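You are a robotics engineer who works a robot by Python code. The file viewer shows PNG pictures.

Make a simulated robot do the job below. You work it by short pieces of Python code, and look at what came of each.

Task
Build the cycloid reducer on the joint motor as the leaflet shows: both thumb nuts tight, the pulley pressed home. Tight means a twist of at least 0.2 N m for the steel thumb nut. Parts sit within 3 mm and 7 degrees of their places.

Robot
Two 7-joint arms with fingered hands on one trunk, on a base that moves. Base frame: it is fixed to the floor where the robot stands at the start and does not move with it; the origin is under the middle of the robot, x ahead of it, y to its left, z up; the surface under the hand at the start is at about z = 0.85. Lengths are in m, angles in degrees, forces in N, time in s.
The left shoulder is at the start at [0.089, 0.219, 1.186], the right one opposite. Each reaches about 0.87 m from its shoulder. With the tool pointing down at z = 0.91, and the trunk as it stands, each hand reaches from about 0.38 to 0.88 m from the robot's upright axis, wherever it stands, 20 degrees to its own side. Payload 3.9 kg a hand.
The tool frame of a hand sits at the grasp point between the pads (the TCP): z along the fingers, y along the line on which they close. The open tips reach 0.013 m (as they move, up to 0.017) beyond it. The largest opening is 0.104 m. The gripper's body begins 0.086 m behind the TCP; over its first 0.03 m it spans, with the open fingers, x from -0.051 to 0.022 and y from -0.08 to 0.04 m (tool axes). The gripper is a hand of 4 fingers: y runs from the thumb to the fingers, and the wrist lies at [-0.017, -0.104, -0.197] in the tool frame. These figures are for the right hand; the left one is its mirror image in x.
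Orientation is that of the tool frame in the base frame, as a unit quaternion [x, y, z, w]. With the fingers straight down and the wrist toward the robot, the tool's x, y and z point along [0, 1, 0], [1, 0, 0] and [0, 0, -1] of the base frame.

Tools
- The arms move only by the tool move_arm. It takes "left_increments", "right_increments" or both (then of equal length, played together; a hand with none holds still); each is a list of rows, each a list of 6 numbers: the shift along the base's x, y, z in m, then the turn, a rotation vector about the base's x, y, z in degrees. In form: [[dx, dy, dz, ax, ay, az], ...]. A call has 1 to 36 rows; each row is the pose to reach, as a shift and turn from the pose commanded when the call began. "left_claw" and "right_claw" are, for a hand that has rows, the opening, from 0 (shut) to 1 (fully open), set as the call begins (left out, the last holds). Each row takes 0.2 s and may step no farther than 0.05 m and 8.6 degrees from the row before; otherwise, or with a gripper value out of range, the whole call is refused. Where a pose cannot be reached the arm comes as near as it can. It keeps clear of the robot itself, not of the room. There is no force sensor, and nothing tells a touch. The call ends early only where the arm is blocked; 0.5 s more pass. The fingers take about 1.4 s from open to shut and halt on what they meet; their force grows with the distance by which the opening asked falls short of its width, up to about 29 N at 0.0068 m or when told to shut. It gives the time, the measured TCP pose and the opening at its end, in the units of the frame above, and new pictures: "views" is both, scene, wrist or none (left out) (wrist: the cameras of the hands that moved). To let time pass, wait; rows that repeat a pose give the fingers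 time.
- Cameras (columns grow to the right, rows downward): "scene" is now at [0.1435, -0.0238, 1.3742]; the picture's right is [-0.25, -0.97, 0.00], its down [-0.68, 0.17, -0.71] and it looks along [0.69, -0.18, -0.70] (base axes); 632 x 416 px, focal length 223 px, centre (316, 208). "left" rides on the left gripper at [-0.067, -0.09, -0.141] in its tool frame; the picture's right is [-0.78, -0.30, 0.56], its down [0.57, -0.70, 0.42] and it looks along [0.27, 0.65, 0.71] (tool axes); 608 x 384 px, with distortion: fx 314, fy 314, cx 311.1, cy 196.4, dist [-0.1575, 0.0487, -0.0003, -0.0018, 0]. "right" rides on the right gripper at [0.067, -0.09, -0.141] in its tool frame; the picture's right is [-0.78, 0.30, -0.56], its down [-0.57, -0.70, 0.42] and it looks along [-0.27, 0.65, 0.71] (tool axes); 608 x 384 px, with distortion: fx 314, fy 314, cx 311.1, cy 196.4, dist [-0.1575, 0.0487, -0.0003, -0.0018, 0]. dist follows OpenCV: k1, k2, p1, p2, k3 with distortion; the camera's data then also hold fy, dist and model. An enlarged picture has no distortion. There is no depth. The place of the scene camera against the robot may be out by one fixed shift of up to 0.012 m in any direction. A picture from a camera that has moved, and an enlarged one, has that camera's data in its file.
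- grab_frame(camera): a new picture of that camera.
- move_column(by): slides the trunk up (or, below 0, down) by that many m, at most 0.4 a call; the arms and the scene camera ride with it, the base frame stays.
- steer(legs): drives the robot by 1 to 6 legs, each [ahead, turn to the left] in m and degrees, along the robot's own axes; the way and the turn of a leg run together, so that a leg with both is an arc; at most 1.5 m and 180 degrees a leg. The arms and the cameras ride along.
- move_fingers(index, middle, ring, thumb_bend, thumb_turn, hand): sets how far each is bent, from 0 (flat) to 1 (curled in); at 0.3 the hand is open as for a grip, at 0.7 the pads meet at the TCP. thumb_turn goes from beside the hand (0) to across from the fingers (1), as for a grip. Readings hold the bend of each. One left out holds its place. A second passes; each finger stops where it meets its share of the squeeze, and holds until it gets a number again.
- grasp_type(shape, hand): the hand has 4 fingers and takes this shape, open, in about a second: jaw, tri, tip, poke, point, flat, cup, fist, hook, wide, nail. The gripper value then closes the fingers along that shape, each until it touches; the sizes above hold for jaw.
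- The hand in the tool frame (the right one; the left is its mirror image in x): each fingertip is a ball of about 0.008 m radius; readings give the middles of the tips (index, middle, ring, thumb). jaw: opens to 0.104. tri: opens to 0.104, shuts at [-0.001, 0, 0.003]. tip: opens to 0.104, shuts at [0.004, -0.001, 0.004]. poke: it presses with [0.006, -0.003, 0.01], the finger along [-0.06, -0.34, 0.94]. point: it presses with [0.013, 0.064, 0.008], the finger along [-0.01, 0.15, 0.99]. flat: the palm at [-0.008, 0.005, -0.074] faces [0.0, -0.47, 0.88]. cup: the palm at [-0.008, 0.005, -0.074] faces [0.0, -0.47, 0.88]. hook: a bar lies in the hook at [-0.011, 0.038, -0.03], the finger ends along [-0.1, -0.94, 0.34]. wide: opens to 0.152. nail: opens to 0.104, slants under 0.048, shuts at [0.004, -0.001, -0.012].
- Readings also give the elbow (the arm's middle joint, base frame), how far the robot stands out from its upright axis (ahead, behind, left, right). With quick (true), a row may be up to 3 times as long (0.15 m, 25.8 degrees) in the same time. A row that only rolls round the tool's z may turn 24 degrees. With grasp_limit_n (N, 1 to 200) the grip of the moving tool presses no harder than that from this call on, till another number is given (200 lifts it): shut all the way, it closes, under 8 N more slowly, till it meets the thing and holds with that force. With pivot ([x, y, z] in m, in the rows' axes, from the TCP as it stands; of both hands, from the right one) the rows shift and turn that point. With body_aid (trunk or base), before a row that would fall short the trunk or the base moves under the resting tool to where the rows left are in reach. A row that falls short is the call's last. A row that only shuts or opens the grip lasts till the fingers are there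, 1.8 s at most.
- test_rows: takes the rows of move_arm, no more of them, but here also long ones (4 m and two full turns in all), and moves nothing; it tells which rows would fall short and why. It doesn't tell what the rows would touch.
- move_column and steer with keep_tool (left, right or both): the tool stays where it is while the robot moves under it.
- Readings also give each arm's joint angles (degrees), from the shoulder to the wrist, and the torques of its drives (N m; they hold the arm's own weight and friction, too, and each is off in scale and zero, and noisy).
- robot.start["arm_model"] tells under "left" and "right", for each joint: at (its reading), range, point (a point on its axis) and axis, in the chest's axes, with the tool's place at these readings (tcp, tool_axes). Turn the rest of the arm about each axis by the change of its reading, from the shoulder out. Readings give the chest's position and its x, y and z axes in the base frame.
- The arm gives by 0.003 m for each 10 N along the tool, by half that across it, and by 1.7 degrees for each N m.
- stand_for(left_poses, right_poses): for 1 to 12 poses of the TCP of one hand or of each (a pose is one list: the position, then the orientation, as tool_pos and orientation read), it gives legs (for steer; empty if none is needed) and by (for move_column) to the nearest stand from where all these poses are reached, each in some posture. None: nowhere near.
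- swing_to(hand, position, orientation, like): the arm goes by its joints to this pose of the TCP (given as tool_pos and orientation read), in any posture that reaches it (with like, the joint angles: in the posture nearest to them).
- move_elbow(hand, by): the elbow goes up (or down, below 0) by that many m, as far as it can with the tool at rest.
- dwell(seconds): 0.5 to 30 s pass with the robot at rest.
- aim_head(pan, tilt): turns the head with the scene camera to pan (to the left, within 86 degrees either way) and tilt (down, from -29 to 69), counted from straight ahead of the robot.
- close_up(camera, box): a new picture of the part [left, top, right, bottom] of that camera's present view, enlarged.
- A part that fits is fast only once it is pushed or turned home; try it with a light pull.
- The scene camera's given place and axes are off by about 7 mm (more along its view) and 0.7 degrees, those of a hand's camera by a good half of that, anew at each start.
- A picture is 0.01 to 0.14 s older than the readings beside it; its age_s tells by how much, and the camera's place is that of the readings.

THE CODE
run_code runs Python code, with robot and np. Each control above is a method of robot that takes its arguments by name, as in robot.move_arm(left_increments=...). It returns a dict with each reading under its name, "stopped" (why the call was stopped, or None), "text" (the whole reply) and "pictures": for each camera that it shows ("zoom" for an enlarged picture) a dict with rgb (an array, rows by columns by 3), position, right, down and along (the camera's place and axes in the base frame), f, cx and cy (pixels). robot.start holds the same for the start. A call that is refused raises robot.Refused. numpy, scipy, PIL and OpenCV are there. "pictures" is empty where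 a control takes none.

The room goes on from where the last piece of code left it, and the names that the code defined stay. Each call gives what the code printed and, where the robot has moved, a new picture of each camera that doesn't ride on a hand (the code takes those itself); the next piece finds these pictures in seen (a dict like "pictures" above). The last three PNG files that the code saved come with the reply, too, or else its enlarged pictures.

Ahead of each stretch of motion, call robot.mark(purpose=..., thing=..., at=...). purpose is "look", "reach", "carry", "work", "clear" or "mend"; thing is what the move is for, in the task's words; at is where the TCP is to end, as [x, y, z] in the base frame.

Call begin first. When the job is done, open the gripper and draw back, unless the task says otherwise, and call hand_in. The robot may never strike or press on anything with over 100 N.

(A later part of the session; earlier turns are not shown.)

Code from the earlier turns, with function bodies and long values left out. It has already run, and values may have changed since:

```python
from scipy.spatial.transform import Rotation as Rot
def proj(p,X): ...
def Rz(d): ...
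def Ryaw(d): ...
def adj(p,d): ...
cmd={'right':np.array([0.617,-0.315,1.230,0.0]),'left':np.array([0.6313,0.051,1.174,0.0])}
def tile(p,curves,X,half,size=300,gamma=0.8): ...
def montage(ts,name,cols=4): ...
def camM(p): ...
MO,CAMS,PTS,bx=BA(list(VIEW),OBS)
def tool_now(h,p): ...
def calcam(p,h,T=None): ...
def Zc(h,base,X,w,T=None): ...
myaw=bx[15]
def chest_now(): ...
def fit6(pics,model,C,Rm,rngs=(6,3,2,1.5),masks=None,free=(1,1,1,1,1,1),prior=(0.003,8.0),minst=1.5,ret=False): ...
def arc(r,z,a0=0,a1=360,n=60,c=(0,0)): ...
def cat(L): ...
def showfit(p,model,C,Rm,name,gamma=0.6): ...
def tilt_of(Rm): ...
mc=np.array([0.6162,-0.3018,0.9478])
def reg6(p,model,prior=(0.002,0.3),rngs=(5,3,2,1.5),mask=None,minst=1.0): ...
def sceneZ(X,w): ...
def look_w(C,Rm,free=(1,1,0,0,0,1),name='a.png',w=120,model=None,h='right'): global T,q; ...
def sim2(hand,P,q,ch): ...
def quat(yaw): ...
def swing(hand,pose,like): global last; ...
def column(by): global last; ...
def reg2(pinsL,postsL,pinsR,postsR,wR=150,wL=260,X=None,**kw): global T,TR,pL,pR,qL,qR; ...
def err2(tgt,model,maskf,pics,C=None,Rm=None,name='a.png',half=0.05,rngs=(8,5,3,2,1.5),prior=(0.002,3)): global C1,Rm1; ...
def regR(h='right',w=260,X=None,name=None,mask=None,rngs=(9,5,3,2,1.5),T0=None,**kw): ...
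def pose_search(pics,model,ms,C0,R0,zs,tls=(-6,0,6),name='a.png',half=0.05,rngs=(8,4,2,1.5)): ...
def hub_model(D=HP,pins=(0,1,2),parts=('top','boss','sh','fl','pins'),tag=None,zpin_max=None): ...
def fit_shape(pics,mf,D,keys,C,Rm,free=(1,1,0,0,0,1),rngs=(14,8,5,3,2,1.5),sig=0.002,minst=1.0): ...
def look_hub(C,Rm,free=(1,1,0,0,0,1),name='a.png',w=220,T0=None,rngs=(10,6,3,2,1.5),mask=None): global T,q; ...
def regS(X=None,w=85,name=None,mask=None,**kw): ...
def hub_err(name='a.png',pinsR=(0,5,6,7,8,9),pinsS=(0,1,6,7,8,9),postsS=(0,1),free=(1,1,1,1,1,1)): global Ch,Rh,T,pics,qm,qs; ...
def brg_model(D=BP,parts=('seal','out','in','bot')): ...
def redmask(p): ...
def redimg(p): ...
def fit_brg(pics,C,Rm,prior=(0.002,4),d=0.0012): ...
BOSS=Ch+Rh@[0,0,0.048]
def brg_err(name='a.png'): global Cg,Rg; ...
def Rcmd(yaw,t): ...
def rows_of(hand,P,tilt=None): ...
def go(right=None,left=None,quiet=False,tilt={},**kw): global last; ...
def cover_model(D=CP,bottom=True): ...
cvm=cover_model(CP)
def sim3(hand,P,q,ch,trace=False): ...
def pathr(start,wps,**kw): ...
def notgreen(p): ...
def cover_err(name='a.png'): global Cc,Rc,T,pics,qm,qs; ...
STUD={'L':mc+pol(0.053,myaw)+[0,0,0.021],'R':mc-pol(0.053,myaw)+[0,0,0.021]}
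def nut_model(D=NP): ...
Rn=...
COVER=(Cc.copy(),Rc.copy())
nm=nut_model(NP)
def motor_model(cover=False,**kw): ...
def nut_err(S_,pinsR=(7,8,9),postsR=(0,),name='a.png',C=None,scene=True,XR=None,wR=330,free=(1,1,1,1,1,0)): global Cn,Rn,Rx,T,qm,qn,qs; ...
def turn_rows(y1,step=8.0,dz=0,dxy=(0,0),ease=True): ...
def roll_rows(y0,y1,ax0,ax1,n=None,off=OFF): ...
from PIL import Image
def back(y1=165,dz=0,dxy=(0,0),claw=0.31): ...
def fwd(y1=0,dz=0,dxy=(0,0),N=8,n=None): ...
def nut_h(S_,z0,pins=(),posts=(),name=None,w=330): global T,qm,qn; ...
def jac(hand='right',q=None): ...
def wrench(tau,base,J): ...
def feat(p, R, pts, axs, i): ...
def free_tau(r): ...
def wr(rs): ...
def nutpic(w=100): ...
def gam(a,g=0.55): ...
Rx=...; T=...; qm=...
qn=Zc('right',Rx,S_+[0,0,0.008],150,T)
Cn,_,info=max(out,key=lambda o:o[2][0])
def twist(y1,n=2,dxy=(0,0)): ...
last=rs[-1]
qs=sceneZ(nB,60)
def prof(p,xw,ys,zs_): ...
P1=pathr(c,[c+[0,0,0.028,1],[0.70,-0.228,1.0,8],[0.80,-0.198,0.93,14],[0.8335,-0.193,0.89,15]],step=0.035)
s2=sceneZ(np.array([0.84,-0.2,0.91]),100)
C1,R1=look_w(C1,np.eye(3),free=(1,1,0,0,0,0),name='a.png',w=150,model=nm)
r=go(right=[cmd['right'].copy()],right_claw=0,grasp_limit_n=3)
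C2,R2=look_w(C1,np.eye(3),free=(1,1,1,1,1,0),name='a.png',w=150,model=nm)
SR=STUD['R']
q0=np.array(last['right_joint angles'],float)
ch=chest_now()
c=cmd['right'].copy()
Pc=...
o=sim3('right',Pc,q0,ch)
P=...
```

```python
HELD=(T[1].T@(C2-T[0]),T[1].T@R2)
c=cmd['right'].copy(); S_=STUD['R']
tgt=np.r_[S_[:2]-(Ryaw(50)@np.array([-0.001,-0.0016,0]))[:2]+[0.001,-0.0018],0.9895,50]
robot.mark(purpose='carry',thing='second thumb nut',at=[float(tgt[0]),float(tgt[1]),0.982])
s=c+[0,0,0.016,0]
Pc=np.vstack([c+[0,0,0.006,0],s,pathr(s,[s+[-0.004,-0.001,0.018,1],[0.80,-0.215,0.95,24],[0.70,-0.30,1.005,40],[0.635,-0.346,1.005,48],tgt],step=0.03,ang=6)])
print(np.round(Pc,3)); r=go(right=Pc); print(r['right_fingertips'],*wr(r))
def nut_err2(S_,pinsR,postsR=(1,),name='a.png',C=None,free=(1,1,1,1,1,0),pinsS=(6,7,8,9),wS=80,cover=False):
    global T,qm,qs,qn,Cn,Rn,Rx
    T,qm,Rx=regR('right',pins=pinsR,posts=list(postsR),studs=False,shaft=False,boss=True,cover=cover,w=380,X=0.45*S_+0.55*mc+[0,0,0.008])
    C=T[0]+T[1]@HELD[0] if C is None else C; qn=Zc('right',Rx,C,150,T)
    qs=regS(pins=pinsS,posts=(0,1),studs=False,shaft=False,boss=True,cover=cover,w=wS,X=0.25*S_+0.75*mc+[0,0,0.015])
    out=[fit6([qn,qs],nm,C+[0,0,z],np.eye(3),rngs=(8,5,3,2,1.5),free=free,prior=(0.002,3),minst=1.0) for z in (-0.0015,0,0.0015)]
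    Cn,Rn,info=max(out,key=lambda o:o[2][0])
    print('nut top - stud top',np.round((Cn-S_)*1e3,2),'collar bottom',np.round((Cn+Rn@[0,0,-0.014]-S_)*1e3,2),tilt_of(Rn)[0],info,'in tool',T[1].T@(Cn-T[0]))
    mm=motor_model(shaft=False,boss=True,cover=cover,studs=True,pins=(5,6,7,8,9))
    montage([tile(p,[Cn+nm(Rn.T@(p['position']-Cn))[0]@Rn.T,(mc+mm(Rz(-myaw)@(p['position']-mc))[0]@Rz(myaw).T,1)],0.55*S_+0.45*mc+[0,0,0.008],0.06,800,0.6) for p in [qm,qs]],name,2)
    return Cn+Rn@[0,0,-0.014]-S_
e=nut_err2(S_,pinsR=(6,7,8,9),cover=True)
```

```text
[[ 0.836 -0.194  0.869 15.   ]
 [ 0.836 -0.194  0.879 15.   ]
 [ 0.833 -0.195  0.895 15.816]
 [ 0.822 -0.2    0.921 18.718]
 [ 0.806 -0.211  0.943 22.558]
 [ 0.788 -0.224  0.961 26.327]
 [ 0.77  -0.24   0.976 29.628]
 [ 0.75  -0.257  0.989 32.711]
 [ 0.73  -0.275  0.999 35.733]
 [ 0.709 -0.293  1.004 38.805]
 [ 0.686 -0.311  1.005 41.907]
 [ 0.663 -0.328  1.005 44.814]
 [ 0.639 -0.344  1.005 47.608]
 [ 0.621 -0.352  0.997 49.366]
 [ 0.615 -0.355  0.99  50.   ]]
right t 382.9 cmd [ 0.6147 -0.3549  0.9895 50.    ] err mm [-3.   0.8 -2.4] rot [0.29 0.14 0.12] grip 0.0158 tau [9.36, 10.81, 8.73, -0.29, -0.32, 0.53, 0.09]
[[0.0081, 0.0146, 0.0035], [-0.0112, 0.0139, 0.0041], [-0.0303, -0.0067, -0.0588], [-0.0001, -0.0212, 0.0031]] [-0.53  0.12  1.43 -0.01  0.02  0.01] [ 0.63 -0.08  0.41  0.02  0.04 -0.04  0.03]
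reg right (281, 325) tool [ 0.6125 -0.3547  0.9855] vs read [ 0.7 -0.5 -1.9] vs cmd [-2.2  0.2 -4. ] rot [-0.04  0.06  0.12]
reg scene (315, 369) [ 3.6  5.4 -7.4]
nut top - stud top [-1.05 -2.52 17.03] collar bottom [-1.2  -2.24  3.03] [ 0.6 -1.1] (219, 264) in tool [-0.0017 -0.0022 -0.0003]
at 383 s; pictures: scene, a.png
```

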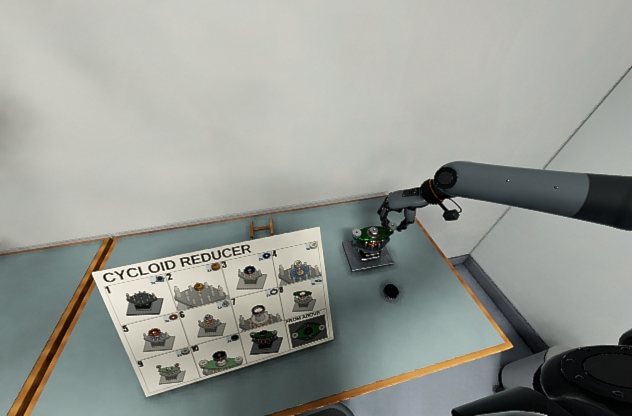

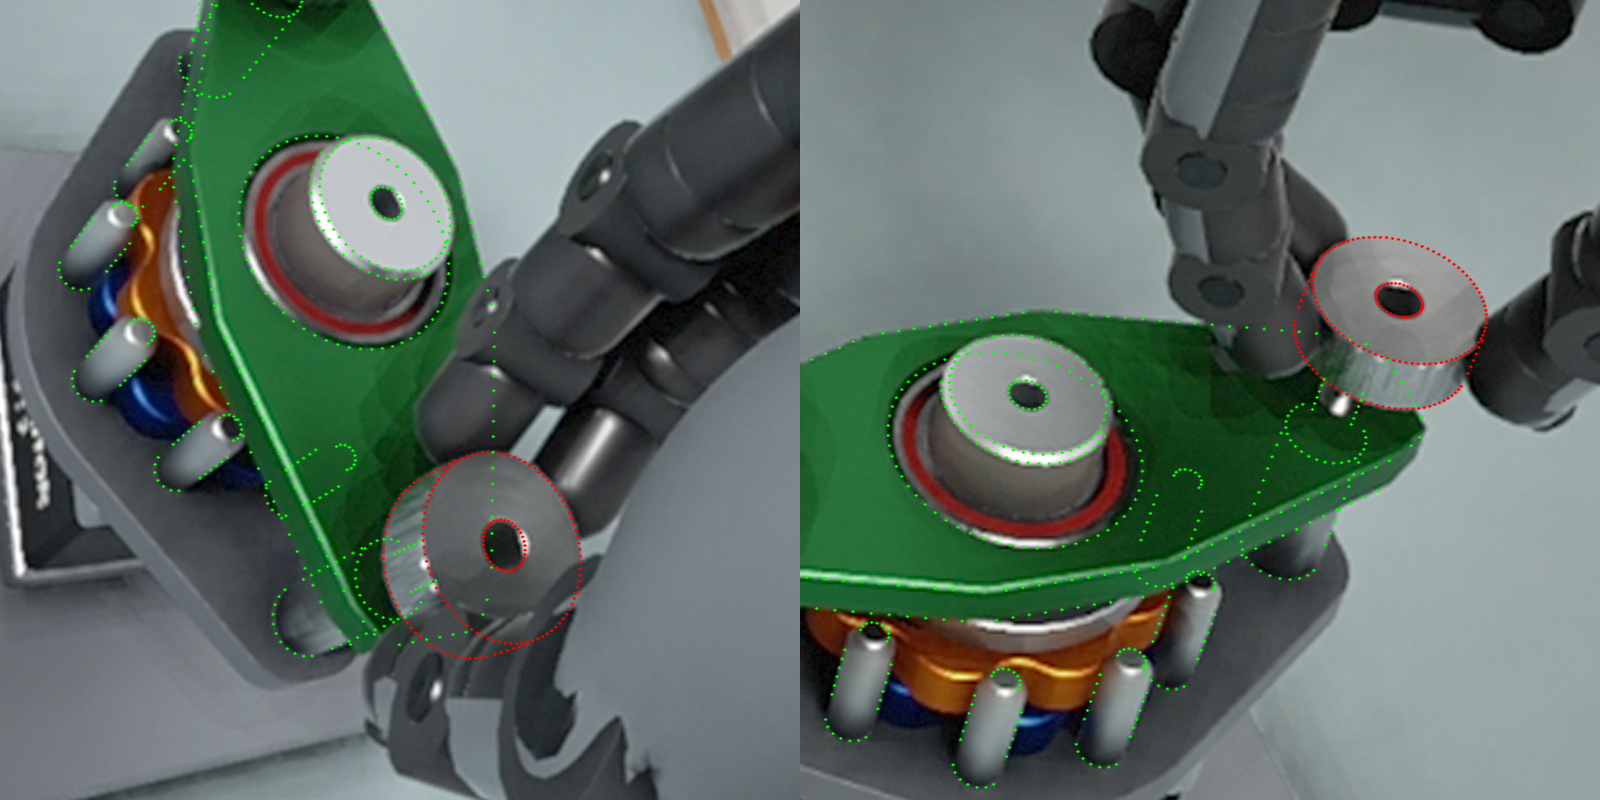

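```python
c=cmd['right'].copy(); r=go(right=[c+[0.0005,0.0014,-0.0015,0]]); print(*wr(r))
e=nut_err2(S_,pinsR=(6,7,8,9),cover=True)
```

```text
right t 383.6 cmd [ 0.6152 -0.3535  0.988  50.    ] err mm [-2.1  2.  -1.8] rot [0.19 0.18 0.01] grip 0.0158 tau [9.14, 10.37, 8.49, -0.13, -0.27, 0.55, -0.02]
[-0.13  0.57  0.27  0.01  0.01  0.14] [ 0.3  -0.47  0.14  0.13  0.1  -0.05 -0.08]
reg right (289, 330) tool [ 0.6136 -0.3528  0.9853] vs read [ 0.2 -1.  -0.8] vs cmd [-1.6  0.7 -2.7] rot [-0.    0.26  0.2 ]
reg scene (330, 374) [ 3.3  5.3 -7. ]
nut top - stud top [-0.02 -0.6  16.88] collar bottom [-0.18 -0.31  2.88] [ 0.6 -1.2] (216, 258) in tool [-0.0017 -0.0022 -0.0004]
at 384 s; pictures: scene, a.png
```

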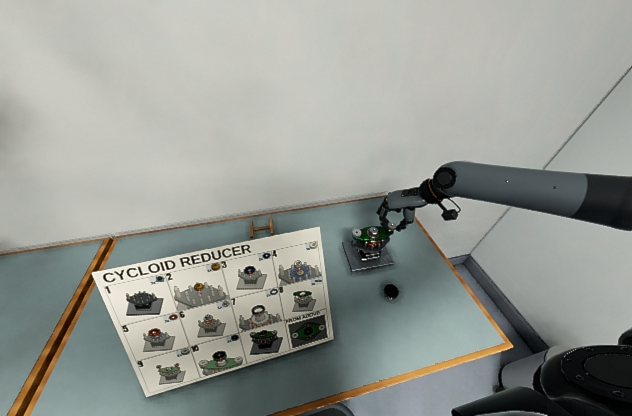

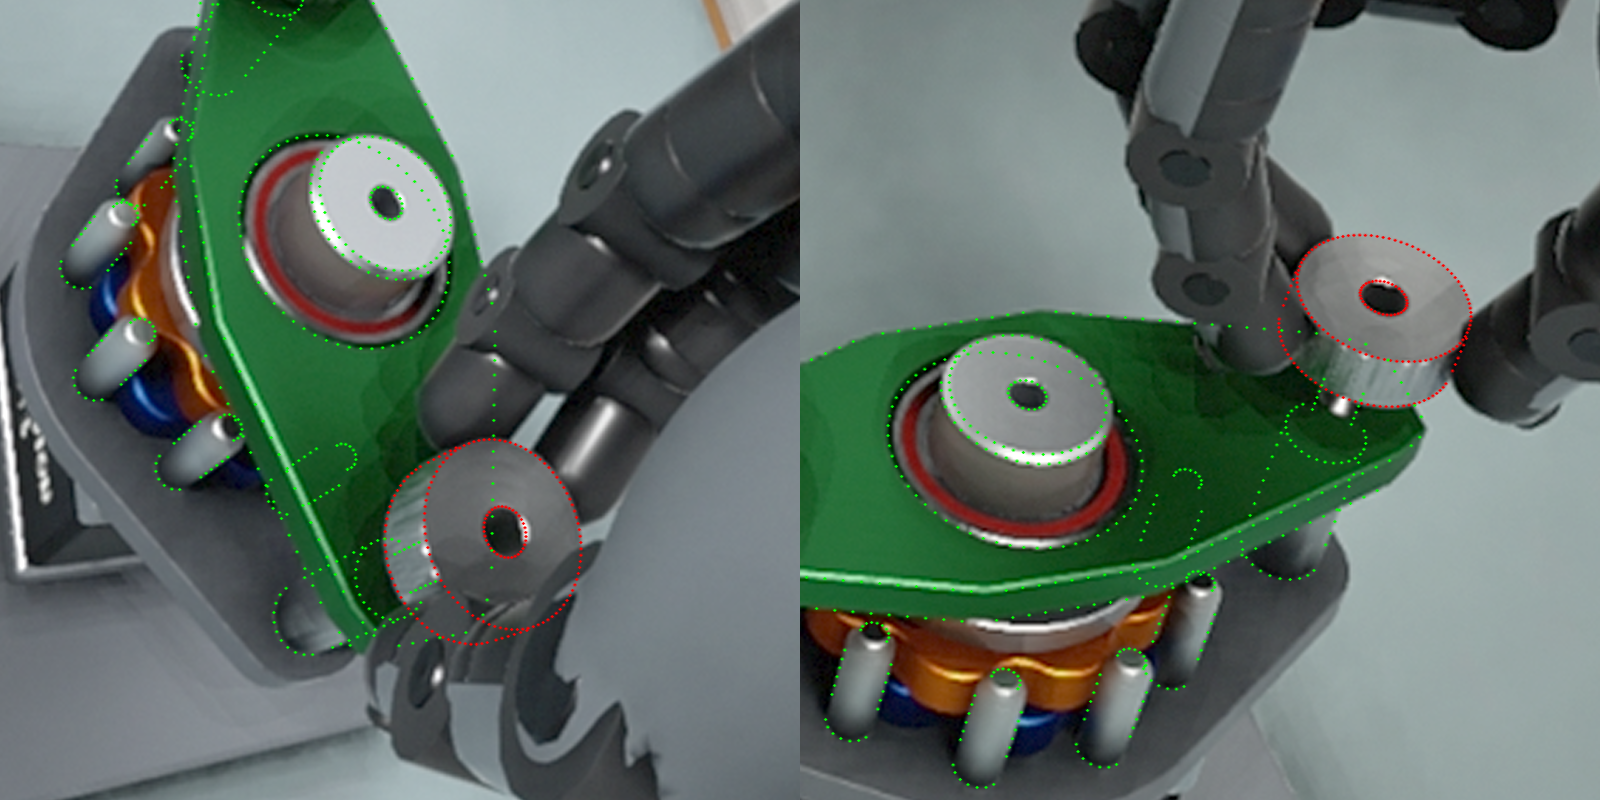

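```python
c=cmd['right'].copy(); r=go(right=[c+[0,0.0001,-0.002,0],c+[0,0.0001,-0.004,0],c+[0,0.0001,-0.0053,0]]); print(r['right_fingertips'],*wr(r))
e=nut_err2(S_,pinsR=(6,7,8,9),cover=True)
```

```text
right t 384.4 cmd [ 0.6152 -0.3534  0.9827 50.    ] err mm [-0.7  1.6 -1.5] rot [ 0.07 -0.15  0.01] grip 0.0154 tau [7.93, 10.22, 7.79, -0.22, -0.45, 0.66, 0.01]
[[0.0081, 0.0146, 0.0035], [-0.0112, 0.0139, 0.0041], [-0.0303, -0.0067, -0.0588], [-0.0001, -0.0212, 0.0031]] [ 1.69  0.29 -2.62 -0.    0.   -0.03] [-0.55 -0.62 -0.48 -0.2  -0.09  0.17 -0.02]
reg right (285, 339) tool [ 0.6144 -0.3521  0.9815] vs read [ 0.4 -0.8 -0.1] vs cmd [-0.8  1.3 -1.2] rot [-0.09 -0.12  0.17]
reg scene (319, 362) [ 4.8  6.6 -7.7]
nut top - stud top [ 0.53  0.25 13.19] collar bottom [ 0.28  0.16 -0.81] [1.  0.3] (211, 250) in tool [-0.0013 -0.0023 -0.0005]
at 384 s; pictures: scene, a.png
```

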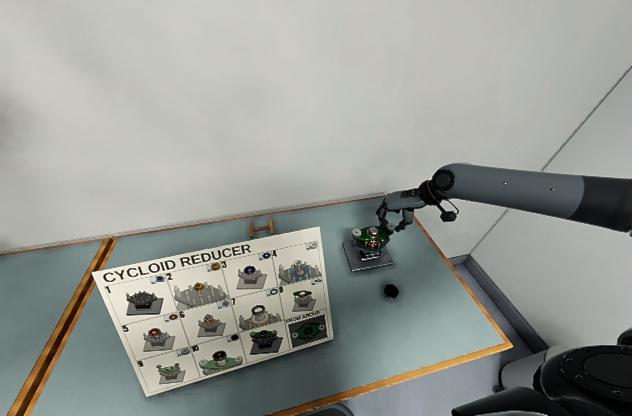

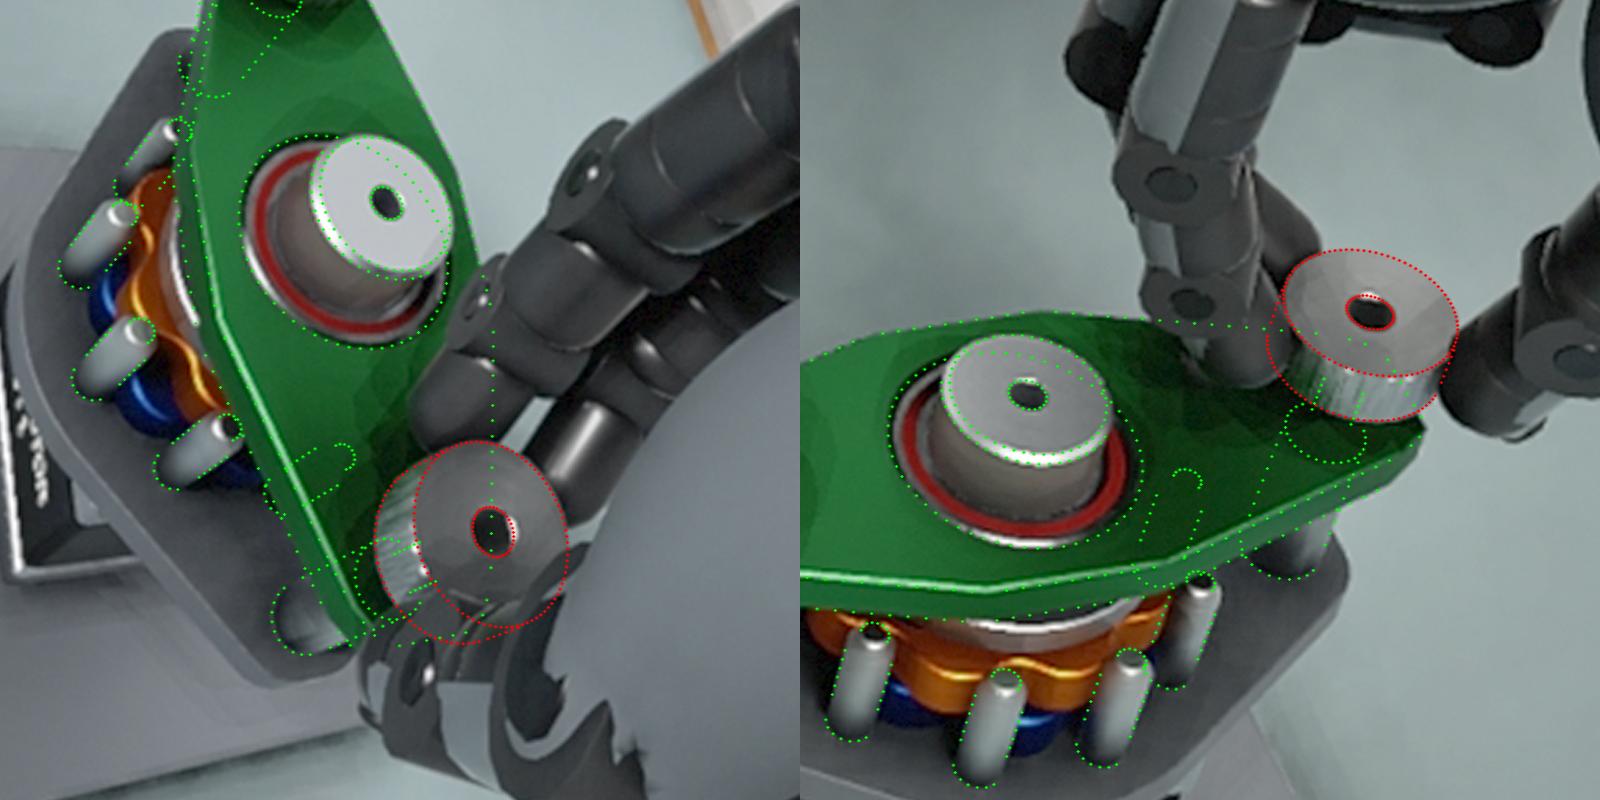

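```python
robot.mark(purpose='work',thing='second thumb nut',at=[0.6155,-0.3545,0.982])
OFF=np.array([-0.0012,-0.002,0])
P=turn_rows(-35,step=8.4,dz=-0.0008,dxy=(-0.0002,-0.0001)); print(np.round(P,4))
r=go(right=P); print(r['right_fingertips'],r['right_joint angles'],*wr(r))
e=nut_err2(S_,pinsR=(7,8,9),cover=True)
```

```text
[[  0.6154  -0.3534   0.9827  45.4054]
 [  0.6157  -0.3535   0.9826  37.7477]
 [  0.6159  -0.3537   0.9825  30.0901]
 [  0.6162  -0.3538   0.9824  22.4324]
 [  0.6164  -0.354    0.9824  14.7748]
 [  0.6166  -0.3543   0.9823   7.1171]
 [  0.6167  -0.3545   0.9822  -0.5405]
 [  0.6169  -0.3548   0.9822  -8.1982]
 [  0.6169  -0.3551   0.9821 -15.8559]
 [  0.617   -0.3555   0.982  -23.5135]
 [  0.617   -0.3558   0.9819 -31.1712]
 [  0.617   -0.3559   0.9819 -35.    ]]
right t 387.2 cmd [  0.617   -0.3559   0.9819 -35.    ] err mm [-1.5  1.7 -1.5] rot [ 0.11 -0.2   0.03] grip 0.0199 tau [7.63, 8.53, 6.84, 2.32, -0.81, -0.15, 0.08]
[[0.0081, 0.0157, 0.0039], [-0.0112, 0.0139, 0.0041], [-0.0303, -0.0067, -0.0588], [-0.0005, -0.0207, 0.002]] [26.6, 89.2, -52.3, 129.3, 33.2, -70.4, 99.8] [-1.31  0.62 -1.06 -0.02  0.   -0.11] [-0.62 -0.66 -0.96  0.34  0.37 -0.08  0.04]
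reg right (197, 238) tool [ 0.6165 -0.3545  0.9795] vs read [ 1.4 -0.8 -1.3] vs cmd [-0.4  1.4 -2.4] rot [-0.2   0.24  0.58]
reg scene (319, 363) [ 4.9  7.  -8.3]
nut top - stud top [ 0.73  0.39 13.2 ] collar bottom [ 0.68  0.38 -0.8 ] [0.2 0. ] (153, 193) in tool [-0.0014 -0.0019 -0.0025]
at 387 s; pictures: scene, a.png
```

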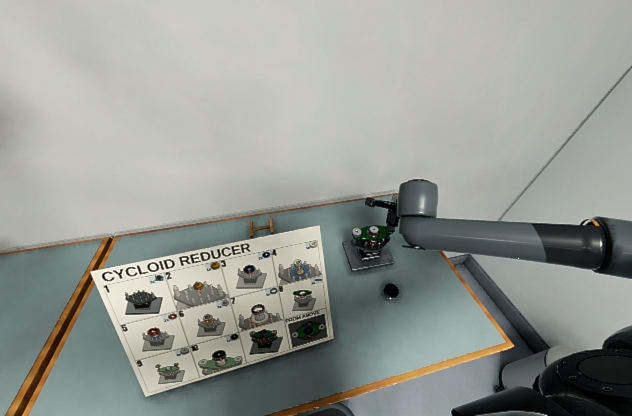

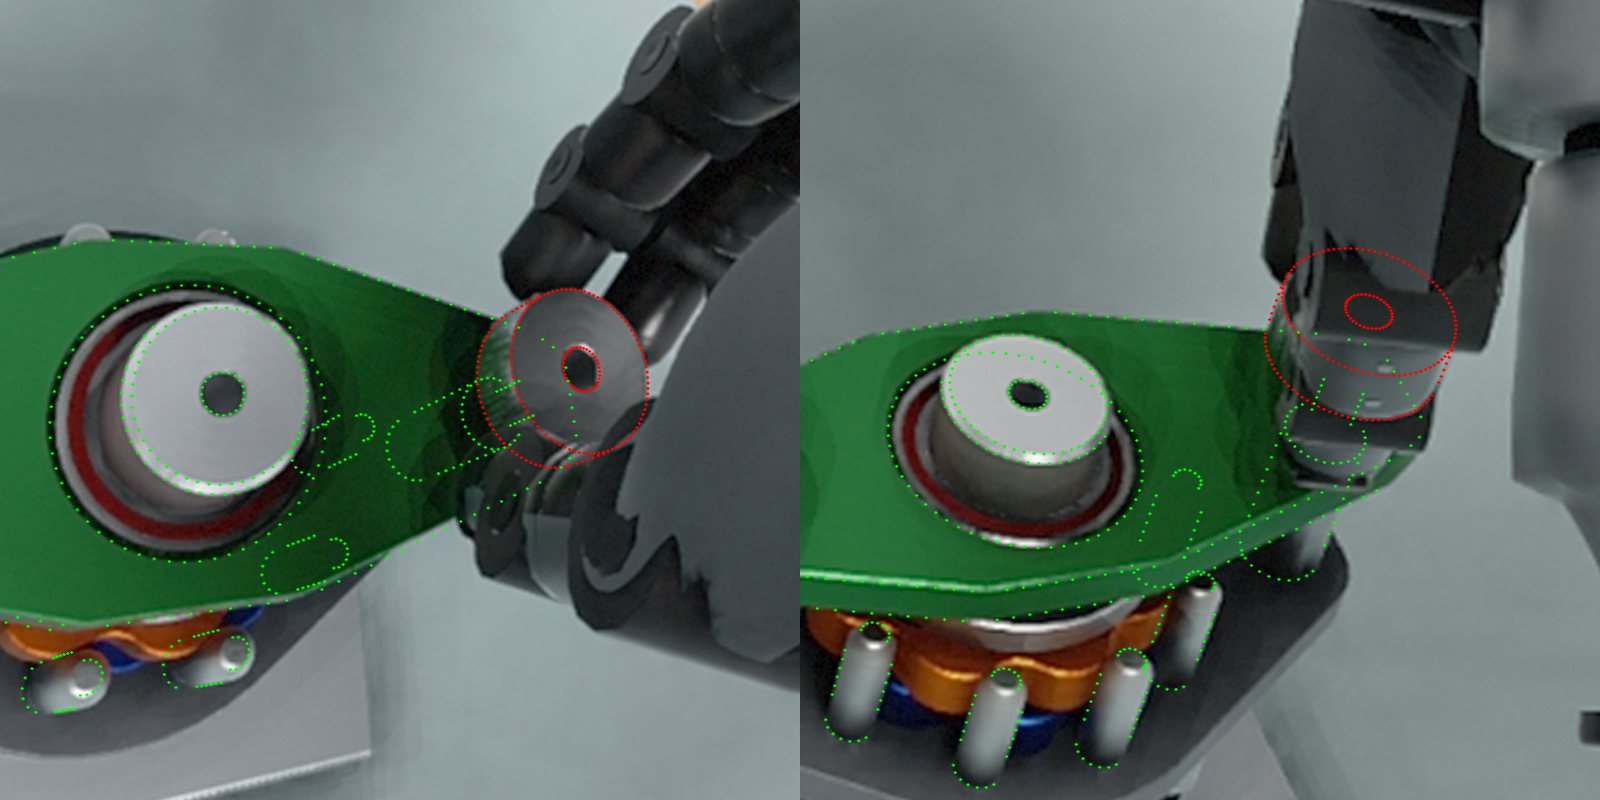

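```python
e0=nut_h(S_,0.013,pins=(7,8,9),w=380)
c=cmd['right'].copy(); r=go(right=[c+[0,0,0.0032,0]]); print(r['right_fingertips'],*wr(r))
e1=nut_h(S_,0.014,pins=(7,8,9),w=380,name='a.png')
```

```text
reg right (187, 228) tool [ 0.6165 -0.3544  0.9797] vs read [ 1.3 -0.7 -1.1] vs cmd [-0.5  1.5 -2.2] rot [-0.23  0.05  0.56]
   nut [ 0.61  0.56 13.47] on axis [ 0.71  0.2  12.99] (101, 116) in tool [-1.6 -1.7 -2.1]
right t 387.9 cmd [  0.617   -0.3559   0.9851 -35.    ] err mm [-1.1  1.4 -1.6] rot [-0.05 -0.15  0.03] grip 0.0183 tau [8.91, 9.85, 8.35, 1.87, -1.38, -0.09, 0.07]
[[0.0081, 0.0157, 0.0039], [-0.0117, 0.0147, 0.0035], [-0.0303, -0.0067, -0.0588], [-0.0001, -0.0228, 0.0032]] [-0.05 -0.23  1.4   0.02 -0.   -0.  ] [ 0.51  0.66  0.52  0.01 -0.19 -0.03  0.02]
reg right (190, 233) tool [ 0.6158 -0.3544  0.9817] vs read [ 0.4 -0.6 -1. ] vs cmd [-1.2  1.5 -3.4] rot [-1.52  0.39 -0.46]
   nut [-0.02  0.42 13.71] on axis [ 0.08  0.02 13.2 ] (88, 106) in tool [-1.7 -1.6 -0.3]
at 388 s; pictures: scene, a.png
```

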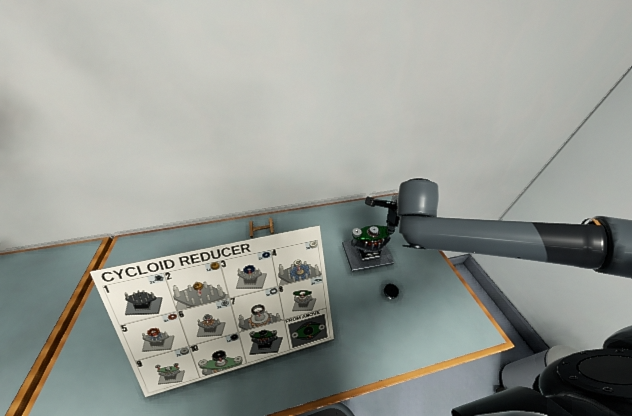

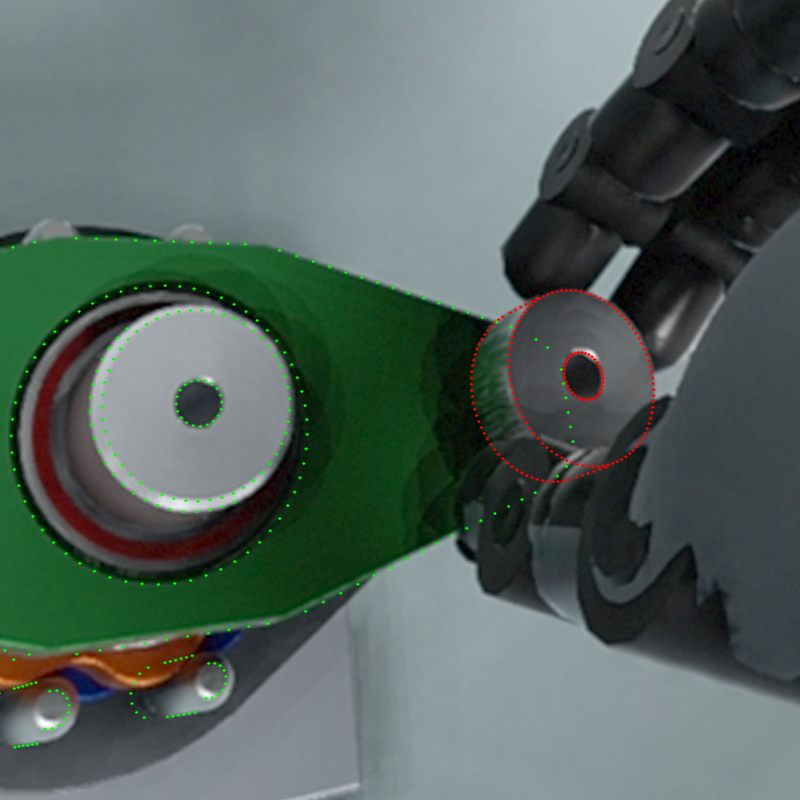

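```python
c=cmd['right'].copy(); r=go(right=[c+[0,0,0.0025,0]]); print(r['right_fingertips'],*wr(r))
e1=nut_h(S_,0.014,pins=(7,8,9),w=380,name='a.png')
```

```text
right t 388.4 cmd [  0.617   -0.3559   0.9876 -35.    ] err mm [-0.9  0.1 -2.6] rot [-0.05 -0.15  0.03] grip 0.0179 tau [8.59, 10.71, 8.9, 1.15, -1.55, -0.35, 0.03]
[[0.0081, 0.0157, 0.0039], [-0.0115, 0.0134, 0.004], [-0.0303, -0.0067, -0.0588], [-0.0001, -0.0228, 0.0032]] [ 0.14 -1.78  2.02  0.03 -0.    0.02] [ 0.26  1.5   1.07 -0.71 -0.36 -0.3  -0.02]
reg right (199, 236) tool [ 0.6159 -0.3551  0.9844] vs read [ 0.2  0.2 -0.2] vs cmd [-1.   0.8 -3.2] rot [-1.54  0.29 -0.41]
   nut [-0.07  0.42 13.65] on axis [ 0.03  0.01 13.11] (78, 95) in tool [-1.2 -2.1  2.5]
at 388 s; pictures: scene, a.png
```

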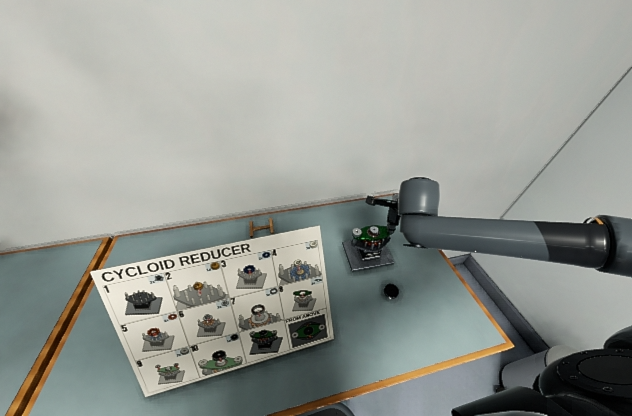

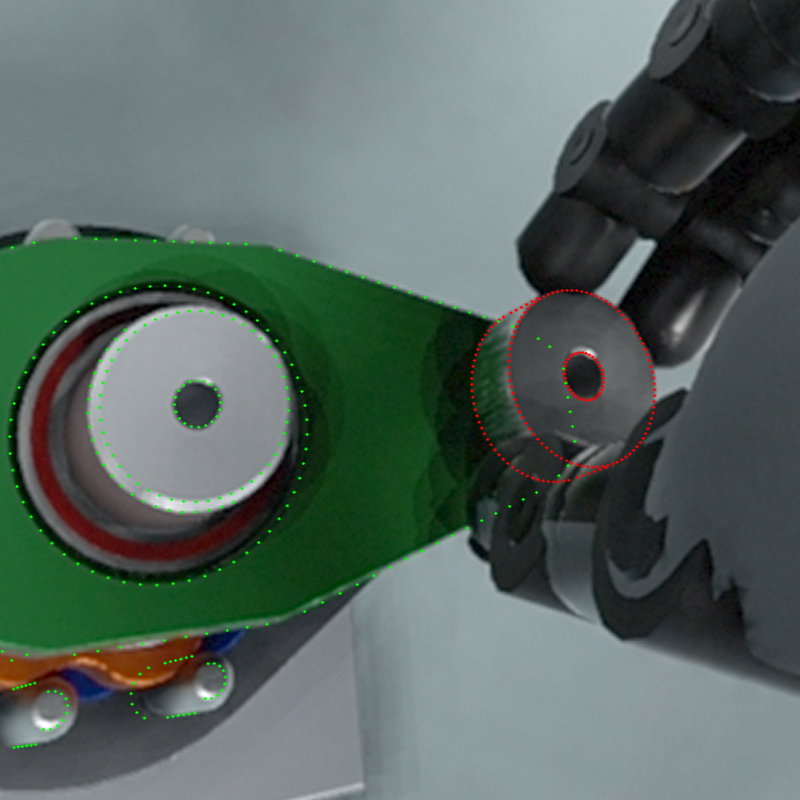

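```python
OFF=np.array([-0.0007,-0.0010,0]); AXR=np.array([0.6146,-0.3561])
YS=[155,131.5,108,85,63,47,35,23.5,10,-11.5,-35]
def stroke(ys,z0,z1,off=None):
    off=OFF if off is None else off; n=len(ys)
    return np.array([np.r_[np.r_[AXR,z0+(z1-z0)*(k+1)/n]-Ryaw(y)@off,y] for k,y in enumerate(ys)])
def backR(z,claw=0.29,ys=None):
    c=cmd['right'].copy(); P=stroke(YS[::-1][1:] if ys is None else ys,z,z)
    first=np.r_[np.r_[AXR,0.5*(c[2]+z)+0.0001]-Ryaw(c[3])@OFF,c[3]]
    return go(right=np.vstack([first,P]),right_claw=claw)
def fwdR(dz=-0.0004,N=8,ys=None):
    c=cmd['right'].copy(); return go(right=np.vstack([c,stroke(YS[1:] if ys is None else ys,c[2],c[2]+dz)]),right_claw=0,grasp_limit_n=N)
r=backR(0.9830); print(r['right_joint angles'],*wr(r))
eb=nut_h(S_,0.013,pins=(3,4),posts=(1,),w=380,name='a.png')
r=fwdR(); print(r['right_fingertips'],r['right_joint angles'],*wr(r))
HB=[e1,nut_h(S_,0.0127,pins=(7,8,9),w=380,name='b.png')]
```

```text
Traceback (most recent call last):
  File "code233", line 12, in <module>
    r=backR(0.9830); print(r['right_joint angles'],*wr(r))
  File "code233", line 9, in backR
    return go(right=np.vstack([first,P]),right_claw=claw)
  File "code163", line 16, in go
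    r=robot.move_arm(**a,**kw); last=r
Refused: row 2 steps farther than a row can; nothing moved
at 388 s; pictures: scene
```

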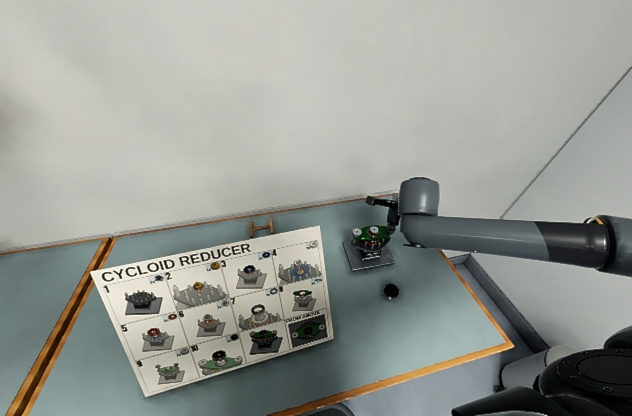

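```python
def backR(z,claw=0.29,ys=None):
    c=cmd['right'].copy(); P=stroke(YS[::-1][1:] if ys is None else ys,z,z)
    first=np.r_[np.r_[AXR,z]-Ryaw(c[3])@OFF,c[3]]
    return go(right=np.vstack([first,P]),right_claw=claw)
r=backR(0.9830); print(r['right_joint angles'],*wr(r))
eb=nut_h(S_,0.013,pins=(3,4),posts=(1,),w=380,name='a.png')
r=fwdR(); print(r['right_fingertips'],r['right_joint angles'],*wr(r))
HB=[e1,nut_h(S_,0.0127,pins=(7,8,9),w=380,name='b.png')]
```

```text
right t 391.2 cmd [  0.6134  -0.3563   0.983  155.    ] err mm [-0.4  1.3 -1.8] rot [ 0.34 -0.33 -0.16] grip 0.0289 tau [13.6, 7.98, 7.5, 1.07, -0.22, -0.54, 0.08]
[56.5, 66.6, -59.0, 81.2, 113.0, -106.7, -127.1] [ 0.09  0.21 -0.57 -0.04  0.01 -0.02] [-0.25 -0.6   0.    0.03 -0.03  0.05  0.03]
reg right (59, 75) tool [ 0.6149 -0.359   0.9863] vs read [ 2.2 -4.3  4.4] vs cmd [ 1.5 -2.7  3.3] rot [ 1.3   1.27 -1.53]
   nut [ 2.66 -2.99 18.35] on axis [ 1.05  0.49 13.69] (88, 108) in tool [-3.9  2.2  3.9]
right t 394.8 cmd [  0.6158  -0.3561   0.9826 -35.    ] err mm [-0.9  3.2 -1. ] rot [ 0.05 -0.1  -0.08] grip 0.0171 tau [8.76, 10.55, 7.78, 0.18, -1.5, -0.54, 0.05]
[[0.0076, 0.0154, 0.0037], [-0.0107, 0.0147, 0.0029], [-0.03, -0.0045, -0.0636], [-0.0004, -0.0193, 0.0036]] [32.9, 91.6, -59.8, 130.0, 33.7, -68.6, 102.2] [ 1.63 -2.9   0.06  0.   -0.01 -0.01] [ 0.35  1.55  0.09 -1.57 -0.34 -0.46  0.01]
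reg right (170, 224) tool [ 0.6157 -0.3538  0.9795] vs read [ 1.1 -1.3 -1.7] vs cmd [-0.1  2.3 -3.1] rot [1.35 0.02 0.83]
   nut [ 1.1   0.18 11.14] on axis [ 1.05  0.32 11.34] (82, 102) in tool [-1.3 -0.6 -0.7]
at 395 s; pictures: scene, a.png, b.png
```

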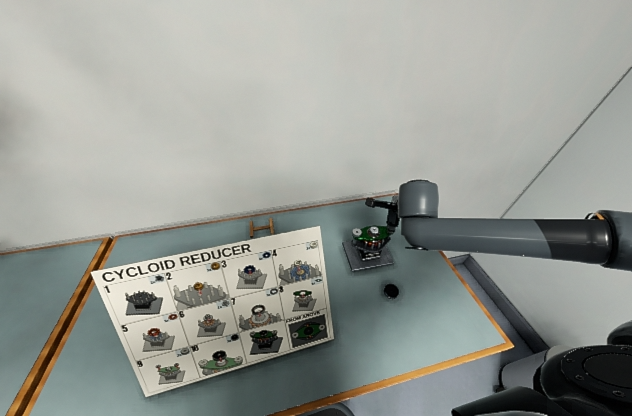

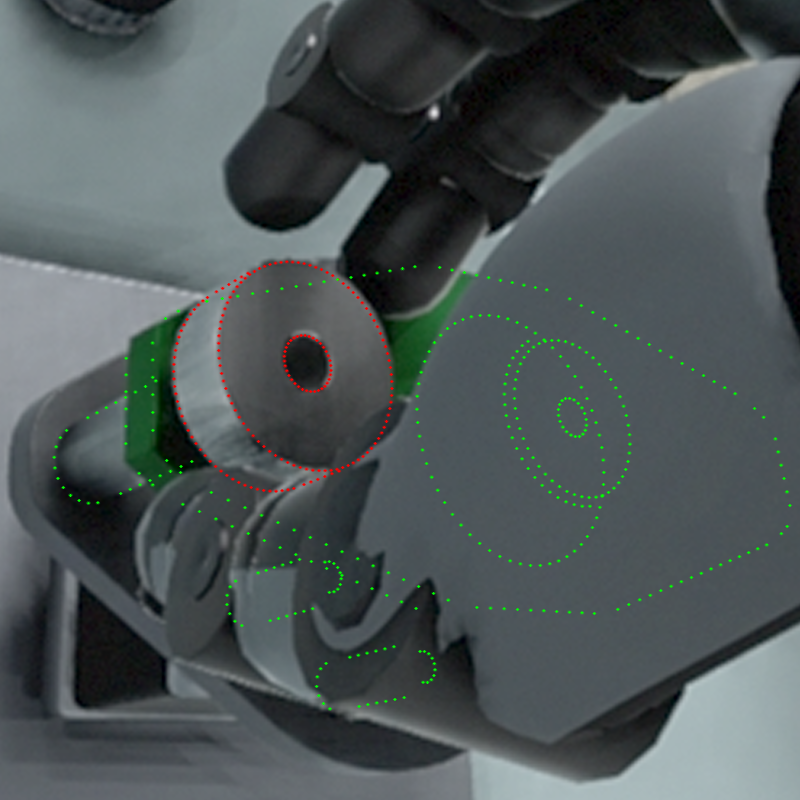

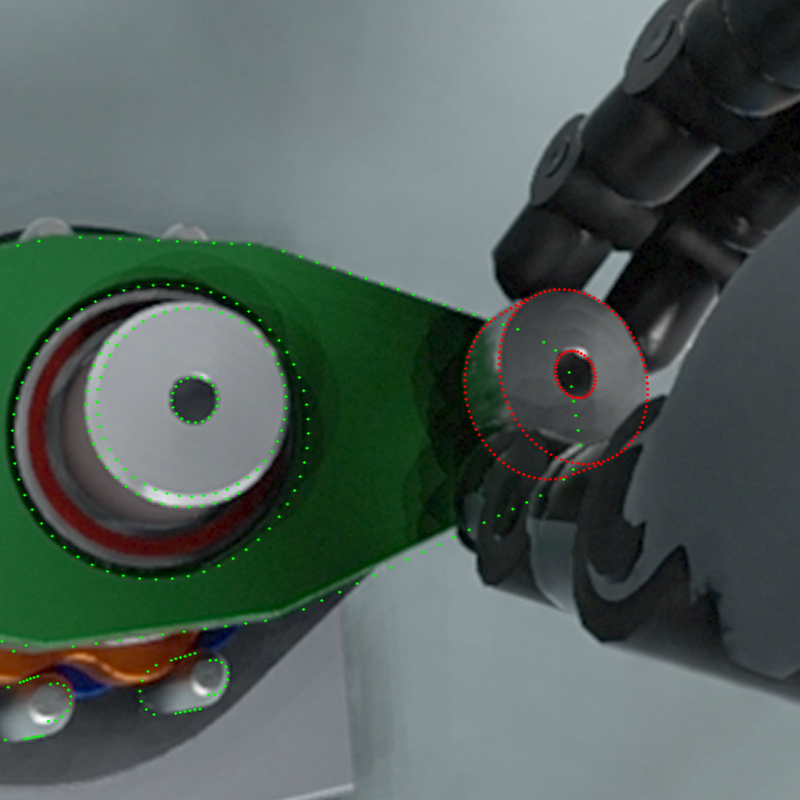

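```python
qs=regS(pins=(6,7,8,9),posts=(0,1),studs=False,shaft=False,boss=False,cover=False,w=80,X=mc+[0,0,0.012])
Cc,Rc,info=fit6([qs],cvm,np.r_[COVER[0][:2],mc[2]+0.015],Rz(myaw),rngs=(6,4,3,2,1.5),free=(1,1,0,0,0,1),prior=(0.003,5),minst=1.0); print('cover',np.round((Cc-mc)*1e3,2),tilt_of(Rc),info)
def bossm(v):
    az=np.degrees(np.arctan2(v[1],v[0])); return cat([arc(0.01145,0,0,360,50),arc(0.01245,-0.001,az-80,az+81,50),arc(0.0028,-0.0002,0,360,20)])
Cb,_,info=fit6([qs],bossm,BOSS,np.eye(3),rngs=(6,4,3,2,1.5),free=(1,1,0,0,0,0),prior=(0.003,5),minst=1.0); print('boss',np.round((Cb-mc)*1e3,2),info)
p=robot.grab_frame(camera='right')['pictures']['right']; T=tool_now('right',p); qq=calcam(p,'right',T); print(proj(qq,mc),proj(qq,S_))
qm=Zc('right',p,0.45*S_+0.55*mc+[0,0,0.012],380,T); Image.fromarray(gam(qm['rgb'])).resize((1216,768),Image.BICUBIC).save('a.png')
```

```text
reg scene (97, 120) [-2.2  2.  -8.3]
cover [-0.02 -0.56 15.  ] (array([0., 0.]), 87.2) (145, 168)
boss [-0.1  -0.35 27.34] (77, 86)
[[199.8768 284.7633]] [[300.6693 273.5857]]
at 395 s; pictures: a.png
```

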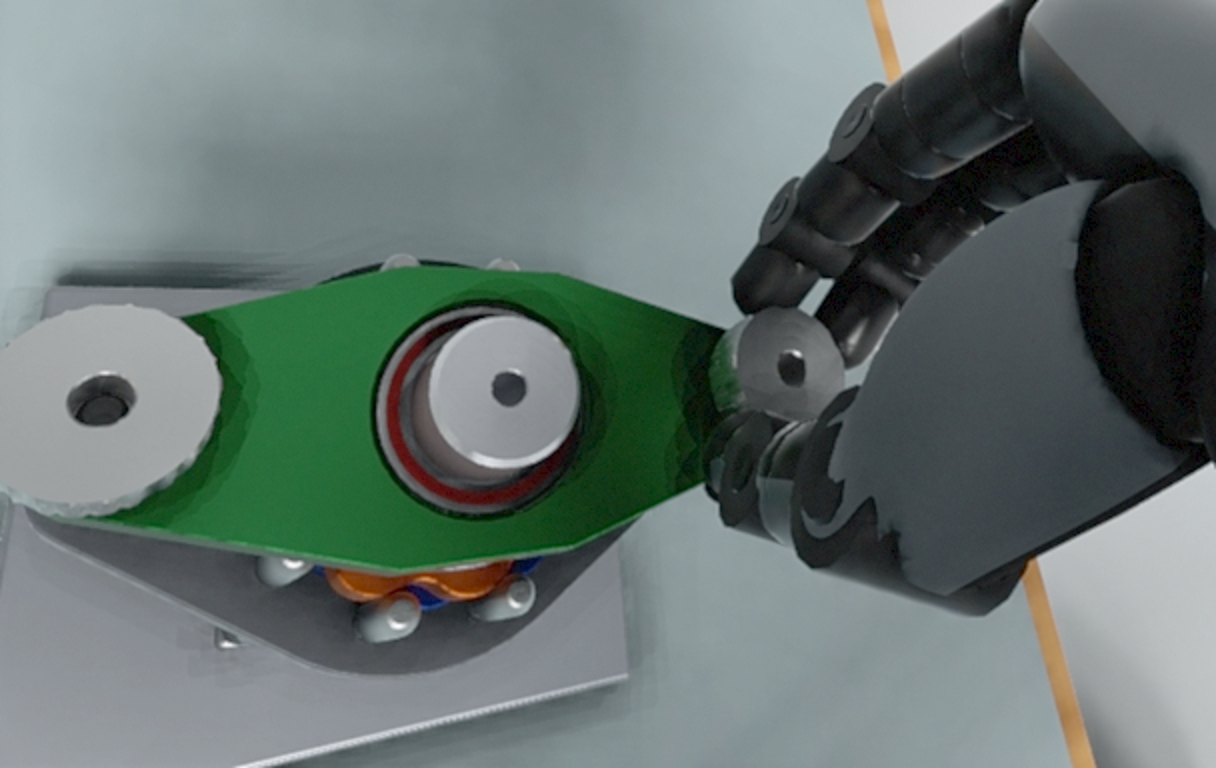

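```python
COVER=(mc+np.array([-0.0001,-0.00055,0.015]),COVER[1]); Rm_=Rz(myaw)
def full_model(pins=(7,8,9),nutL=0.0076):
    m0=motor_model(pins=pins,posts=[],studs=False,shaft=False,boss=False,cover=False); oc=Rm_.T@(COVER[0]-mc); ob=Rm_.T@(np.array([-0.0001,-0.0002,0.0273])); on=Rm_.T@(STUD['L']+[0.0002,0.0002,nutL]-mc)
    def m(v):
        P,Tn=cvm(v-oc); keep=(np.abs(P[:,0])<0.04); B=bossm(v-ob); N=nm(v-on)
        return cat([m0(v),(P[keep]+oc,Tn[keep]),(B[0]+ob,B[1]),(N[0]+on,N[1])])
    return m
FM=full_model()
def nut_hR(z0,name=None):
    global T,qm,qn
    p=robot.grab_frame(camera='right')['pictures']['right']; Tr=tool_now('right',p); q0=Zc('right',p,mc+[0,0,0.02],420,Tr); M=camM(q0); best=None
    for a in (-1,0,1):
        for b in (-1,0,1):
            q,info=reg6(adj(q0,np.r_[(a*M[:,0]+b*M[:,1])*0.002,0,0,0]),FM,rngs=(9,5,3,2,1.5))
            if best is None or info[0]>best[1][0]: best=(q,info)
    qm,i0=best; Rt=camM(qm)@MO['right'][1].T; T=(qm['position']-Rt@MO['right'][0],Rt)
    qn=Zc('right',p,S_+[0,0,z0],150,T); A=S_+[0.0003,0.0002,0]
    out=[fit6([qn],nm,A+[0,0,z0+z],np.eye(3),rngs=(8,5,3,2,1.5),free=(1,1,1,0,0,0),prior=(0.001,3),minst=1.0) for z in (-0.001,0,0.001)]
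    Cn,Rn,info=max(out,key=lambda o:o[2][0]); d=Cn-qn['position']; s=((A-Cn)[:2]@d[:2])/(d[:2]@d[:2]); C2=Cn+s*d
    print('   reg',i0,'tool',T[0],'rot',np.round(np.degrees(Rot.from_matrix(Rt@Ryaw(cmd['right'][3]).T).as_rotvec()),2),'nut',np.round((Cn-S_)*1e3,2),'on axis',np.round((C2-S_)*1e3,2),info,'in tool',np.round(T[1].T@(C2-T[0])*1e3,1))
    if name: showfit(qm,FM,mc,Rm_,name)
    return (C2-S_)[2]
HB=[nut_hR(0.0125,'a.png')]
for k in range(3):
    r=backR(cmd['right'][2]+0.0001)
    r=fwdR(dz=-0.0004); print('   ',r['right_fingertips'][3],r['right_joint angles'],wr(r)[0])
    HB.append(nut_hR(HB[-1]-0.0005,'b.png'))
print(np.round(np.array(HB)*1e3,2))
```

```text
reg (283, 348) tool [ 0.6151 -0.3541  0.9791] rot [0.59 0.3  0.08] nut [ 0.53 -0.23 10.6 ] on axis [ 0.41  0.23 11.23] (94, 116) in tool [-1.2 -0.7 -0.9]
right t 398.4 cmd [  0.6134  -0.3563   0.9827 155.    ] err mm [-1.1  3.4 -2.5] rot [ 0.47 -0.11  0.09] grip 0.0299 tau [13.69, 8.69, 7.74, 1.0, -0.15, -0.46, 0.12]
right t 401.5 cmd [  0.6158  -0.3561   0.9823 -35.    ] err mm [ 0.1  1.6 -1.3] rot [-0.1  -0.31  0.03] grip 0.0165 tau [8.74, 8.69, 7.68, 1.6, -1.13, -0.17, 0.03]
    [0.0005, -0.0202, 0.0028] [35.0, 91.8, -62.7, 129.7, 33.0, -67.6, 103.2] [-0.08  0.03  0.4  -0.01  0.02  0.  ]
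   reg (292, 367) tool [ 0.6155 -0.3551  0.9801] rot [-0.6  -0.12 -0.1 ] nut [ 0.05  0.38 12.74] on axis [ 0.12  0.15 12.43] (83, 112) in tool [-0.9 -1.8 -1.1]
right t 405.2 cmd [  0.6134  -0.3563   0.9824 155.    ] err mm [-1.3  2.3 -1.5] rot [ 0.47 -0.11 -0.16] grip 0.0292 tau [14.7, 7.88, 7.57, 1.19, -0.21, -0.6, 0.12]
right t 408.3 cmd [  0.6158  -0.3561   0.982  -35.    ] err mm [-3.   2.  -0.9] rot [ 0.16 -0.56 -0.08] grip 0.0171 tau [9.18, 7.97, 7.86, 1.73, -1.01, 0.2, 0.1]
    [0.0003, -0.0192, 0.0027] [38.0, 93.4, -65.6, 130.8, 33.7, -67.1, 104.2] [ 0.79  1.47 -0.13  0.03  0.05 -0.01]
   reg (301, 361) tool [ 0.6141 -0.3545  0.9799] rot [-0.28 -0.3  -0.11] nut [ 0.15  0.53 12.2 ] on axis [ 0.25  0.19 11.74] (84, 117) in tool [-0.4 -0.1 -0.7]
right t 412.2 cmd [  0.6134  -0.3563   0.9821 155.    ] err mm [-1.8  2.2 -0.8] rot [-0.06  0.1  -0.32] grip 0.0303 tau [14.77, 7.56, 7.78, 0.51, -0.23, -0.61, 0.08]
right t 415.3 cmd [  0.6158  -0.3561   0.9817 -35.    ] err mm [-2.   1.  -0.3] rot [0.1  0.05 0.18] grip 0.0173 tau [8.87, 9.89, 7.84, 0.34, -1.37, -0.41, 0.04]
    [0.0002, -0.0197, 0.0025] [35.6, 92.4, -62.9, 130.1, 34.0, -67.6, 102.7] [ 1.22 -2.02  0.01  0.    0.01  0.01]
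   reg (292, 360) tool [ 0.615  -0.3549  0.9801] rot [-0.37  0.41  0.15] nut [ 0.17  0.51 11.73] on axis [ 0.26  0.19 11.3 ] (81, 113) in tool [-0.6 -1.2 -0. ]
[11.23 12.43 11.74 11.3 ]
at 415 s; pictures: scene, a.png, b.png
```

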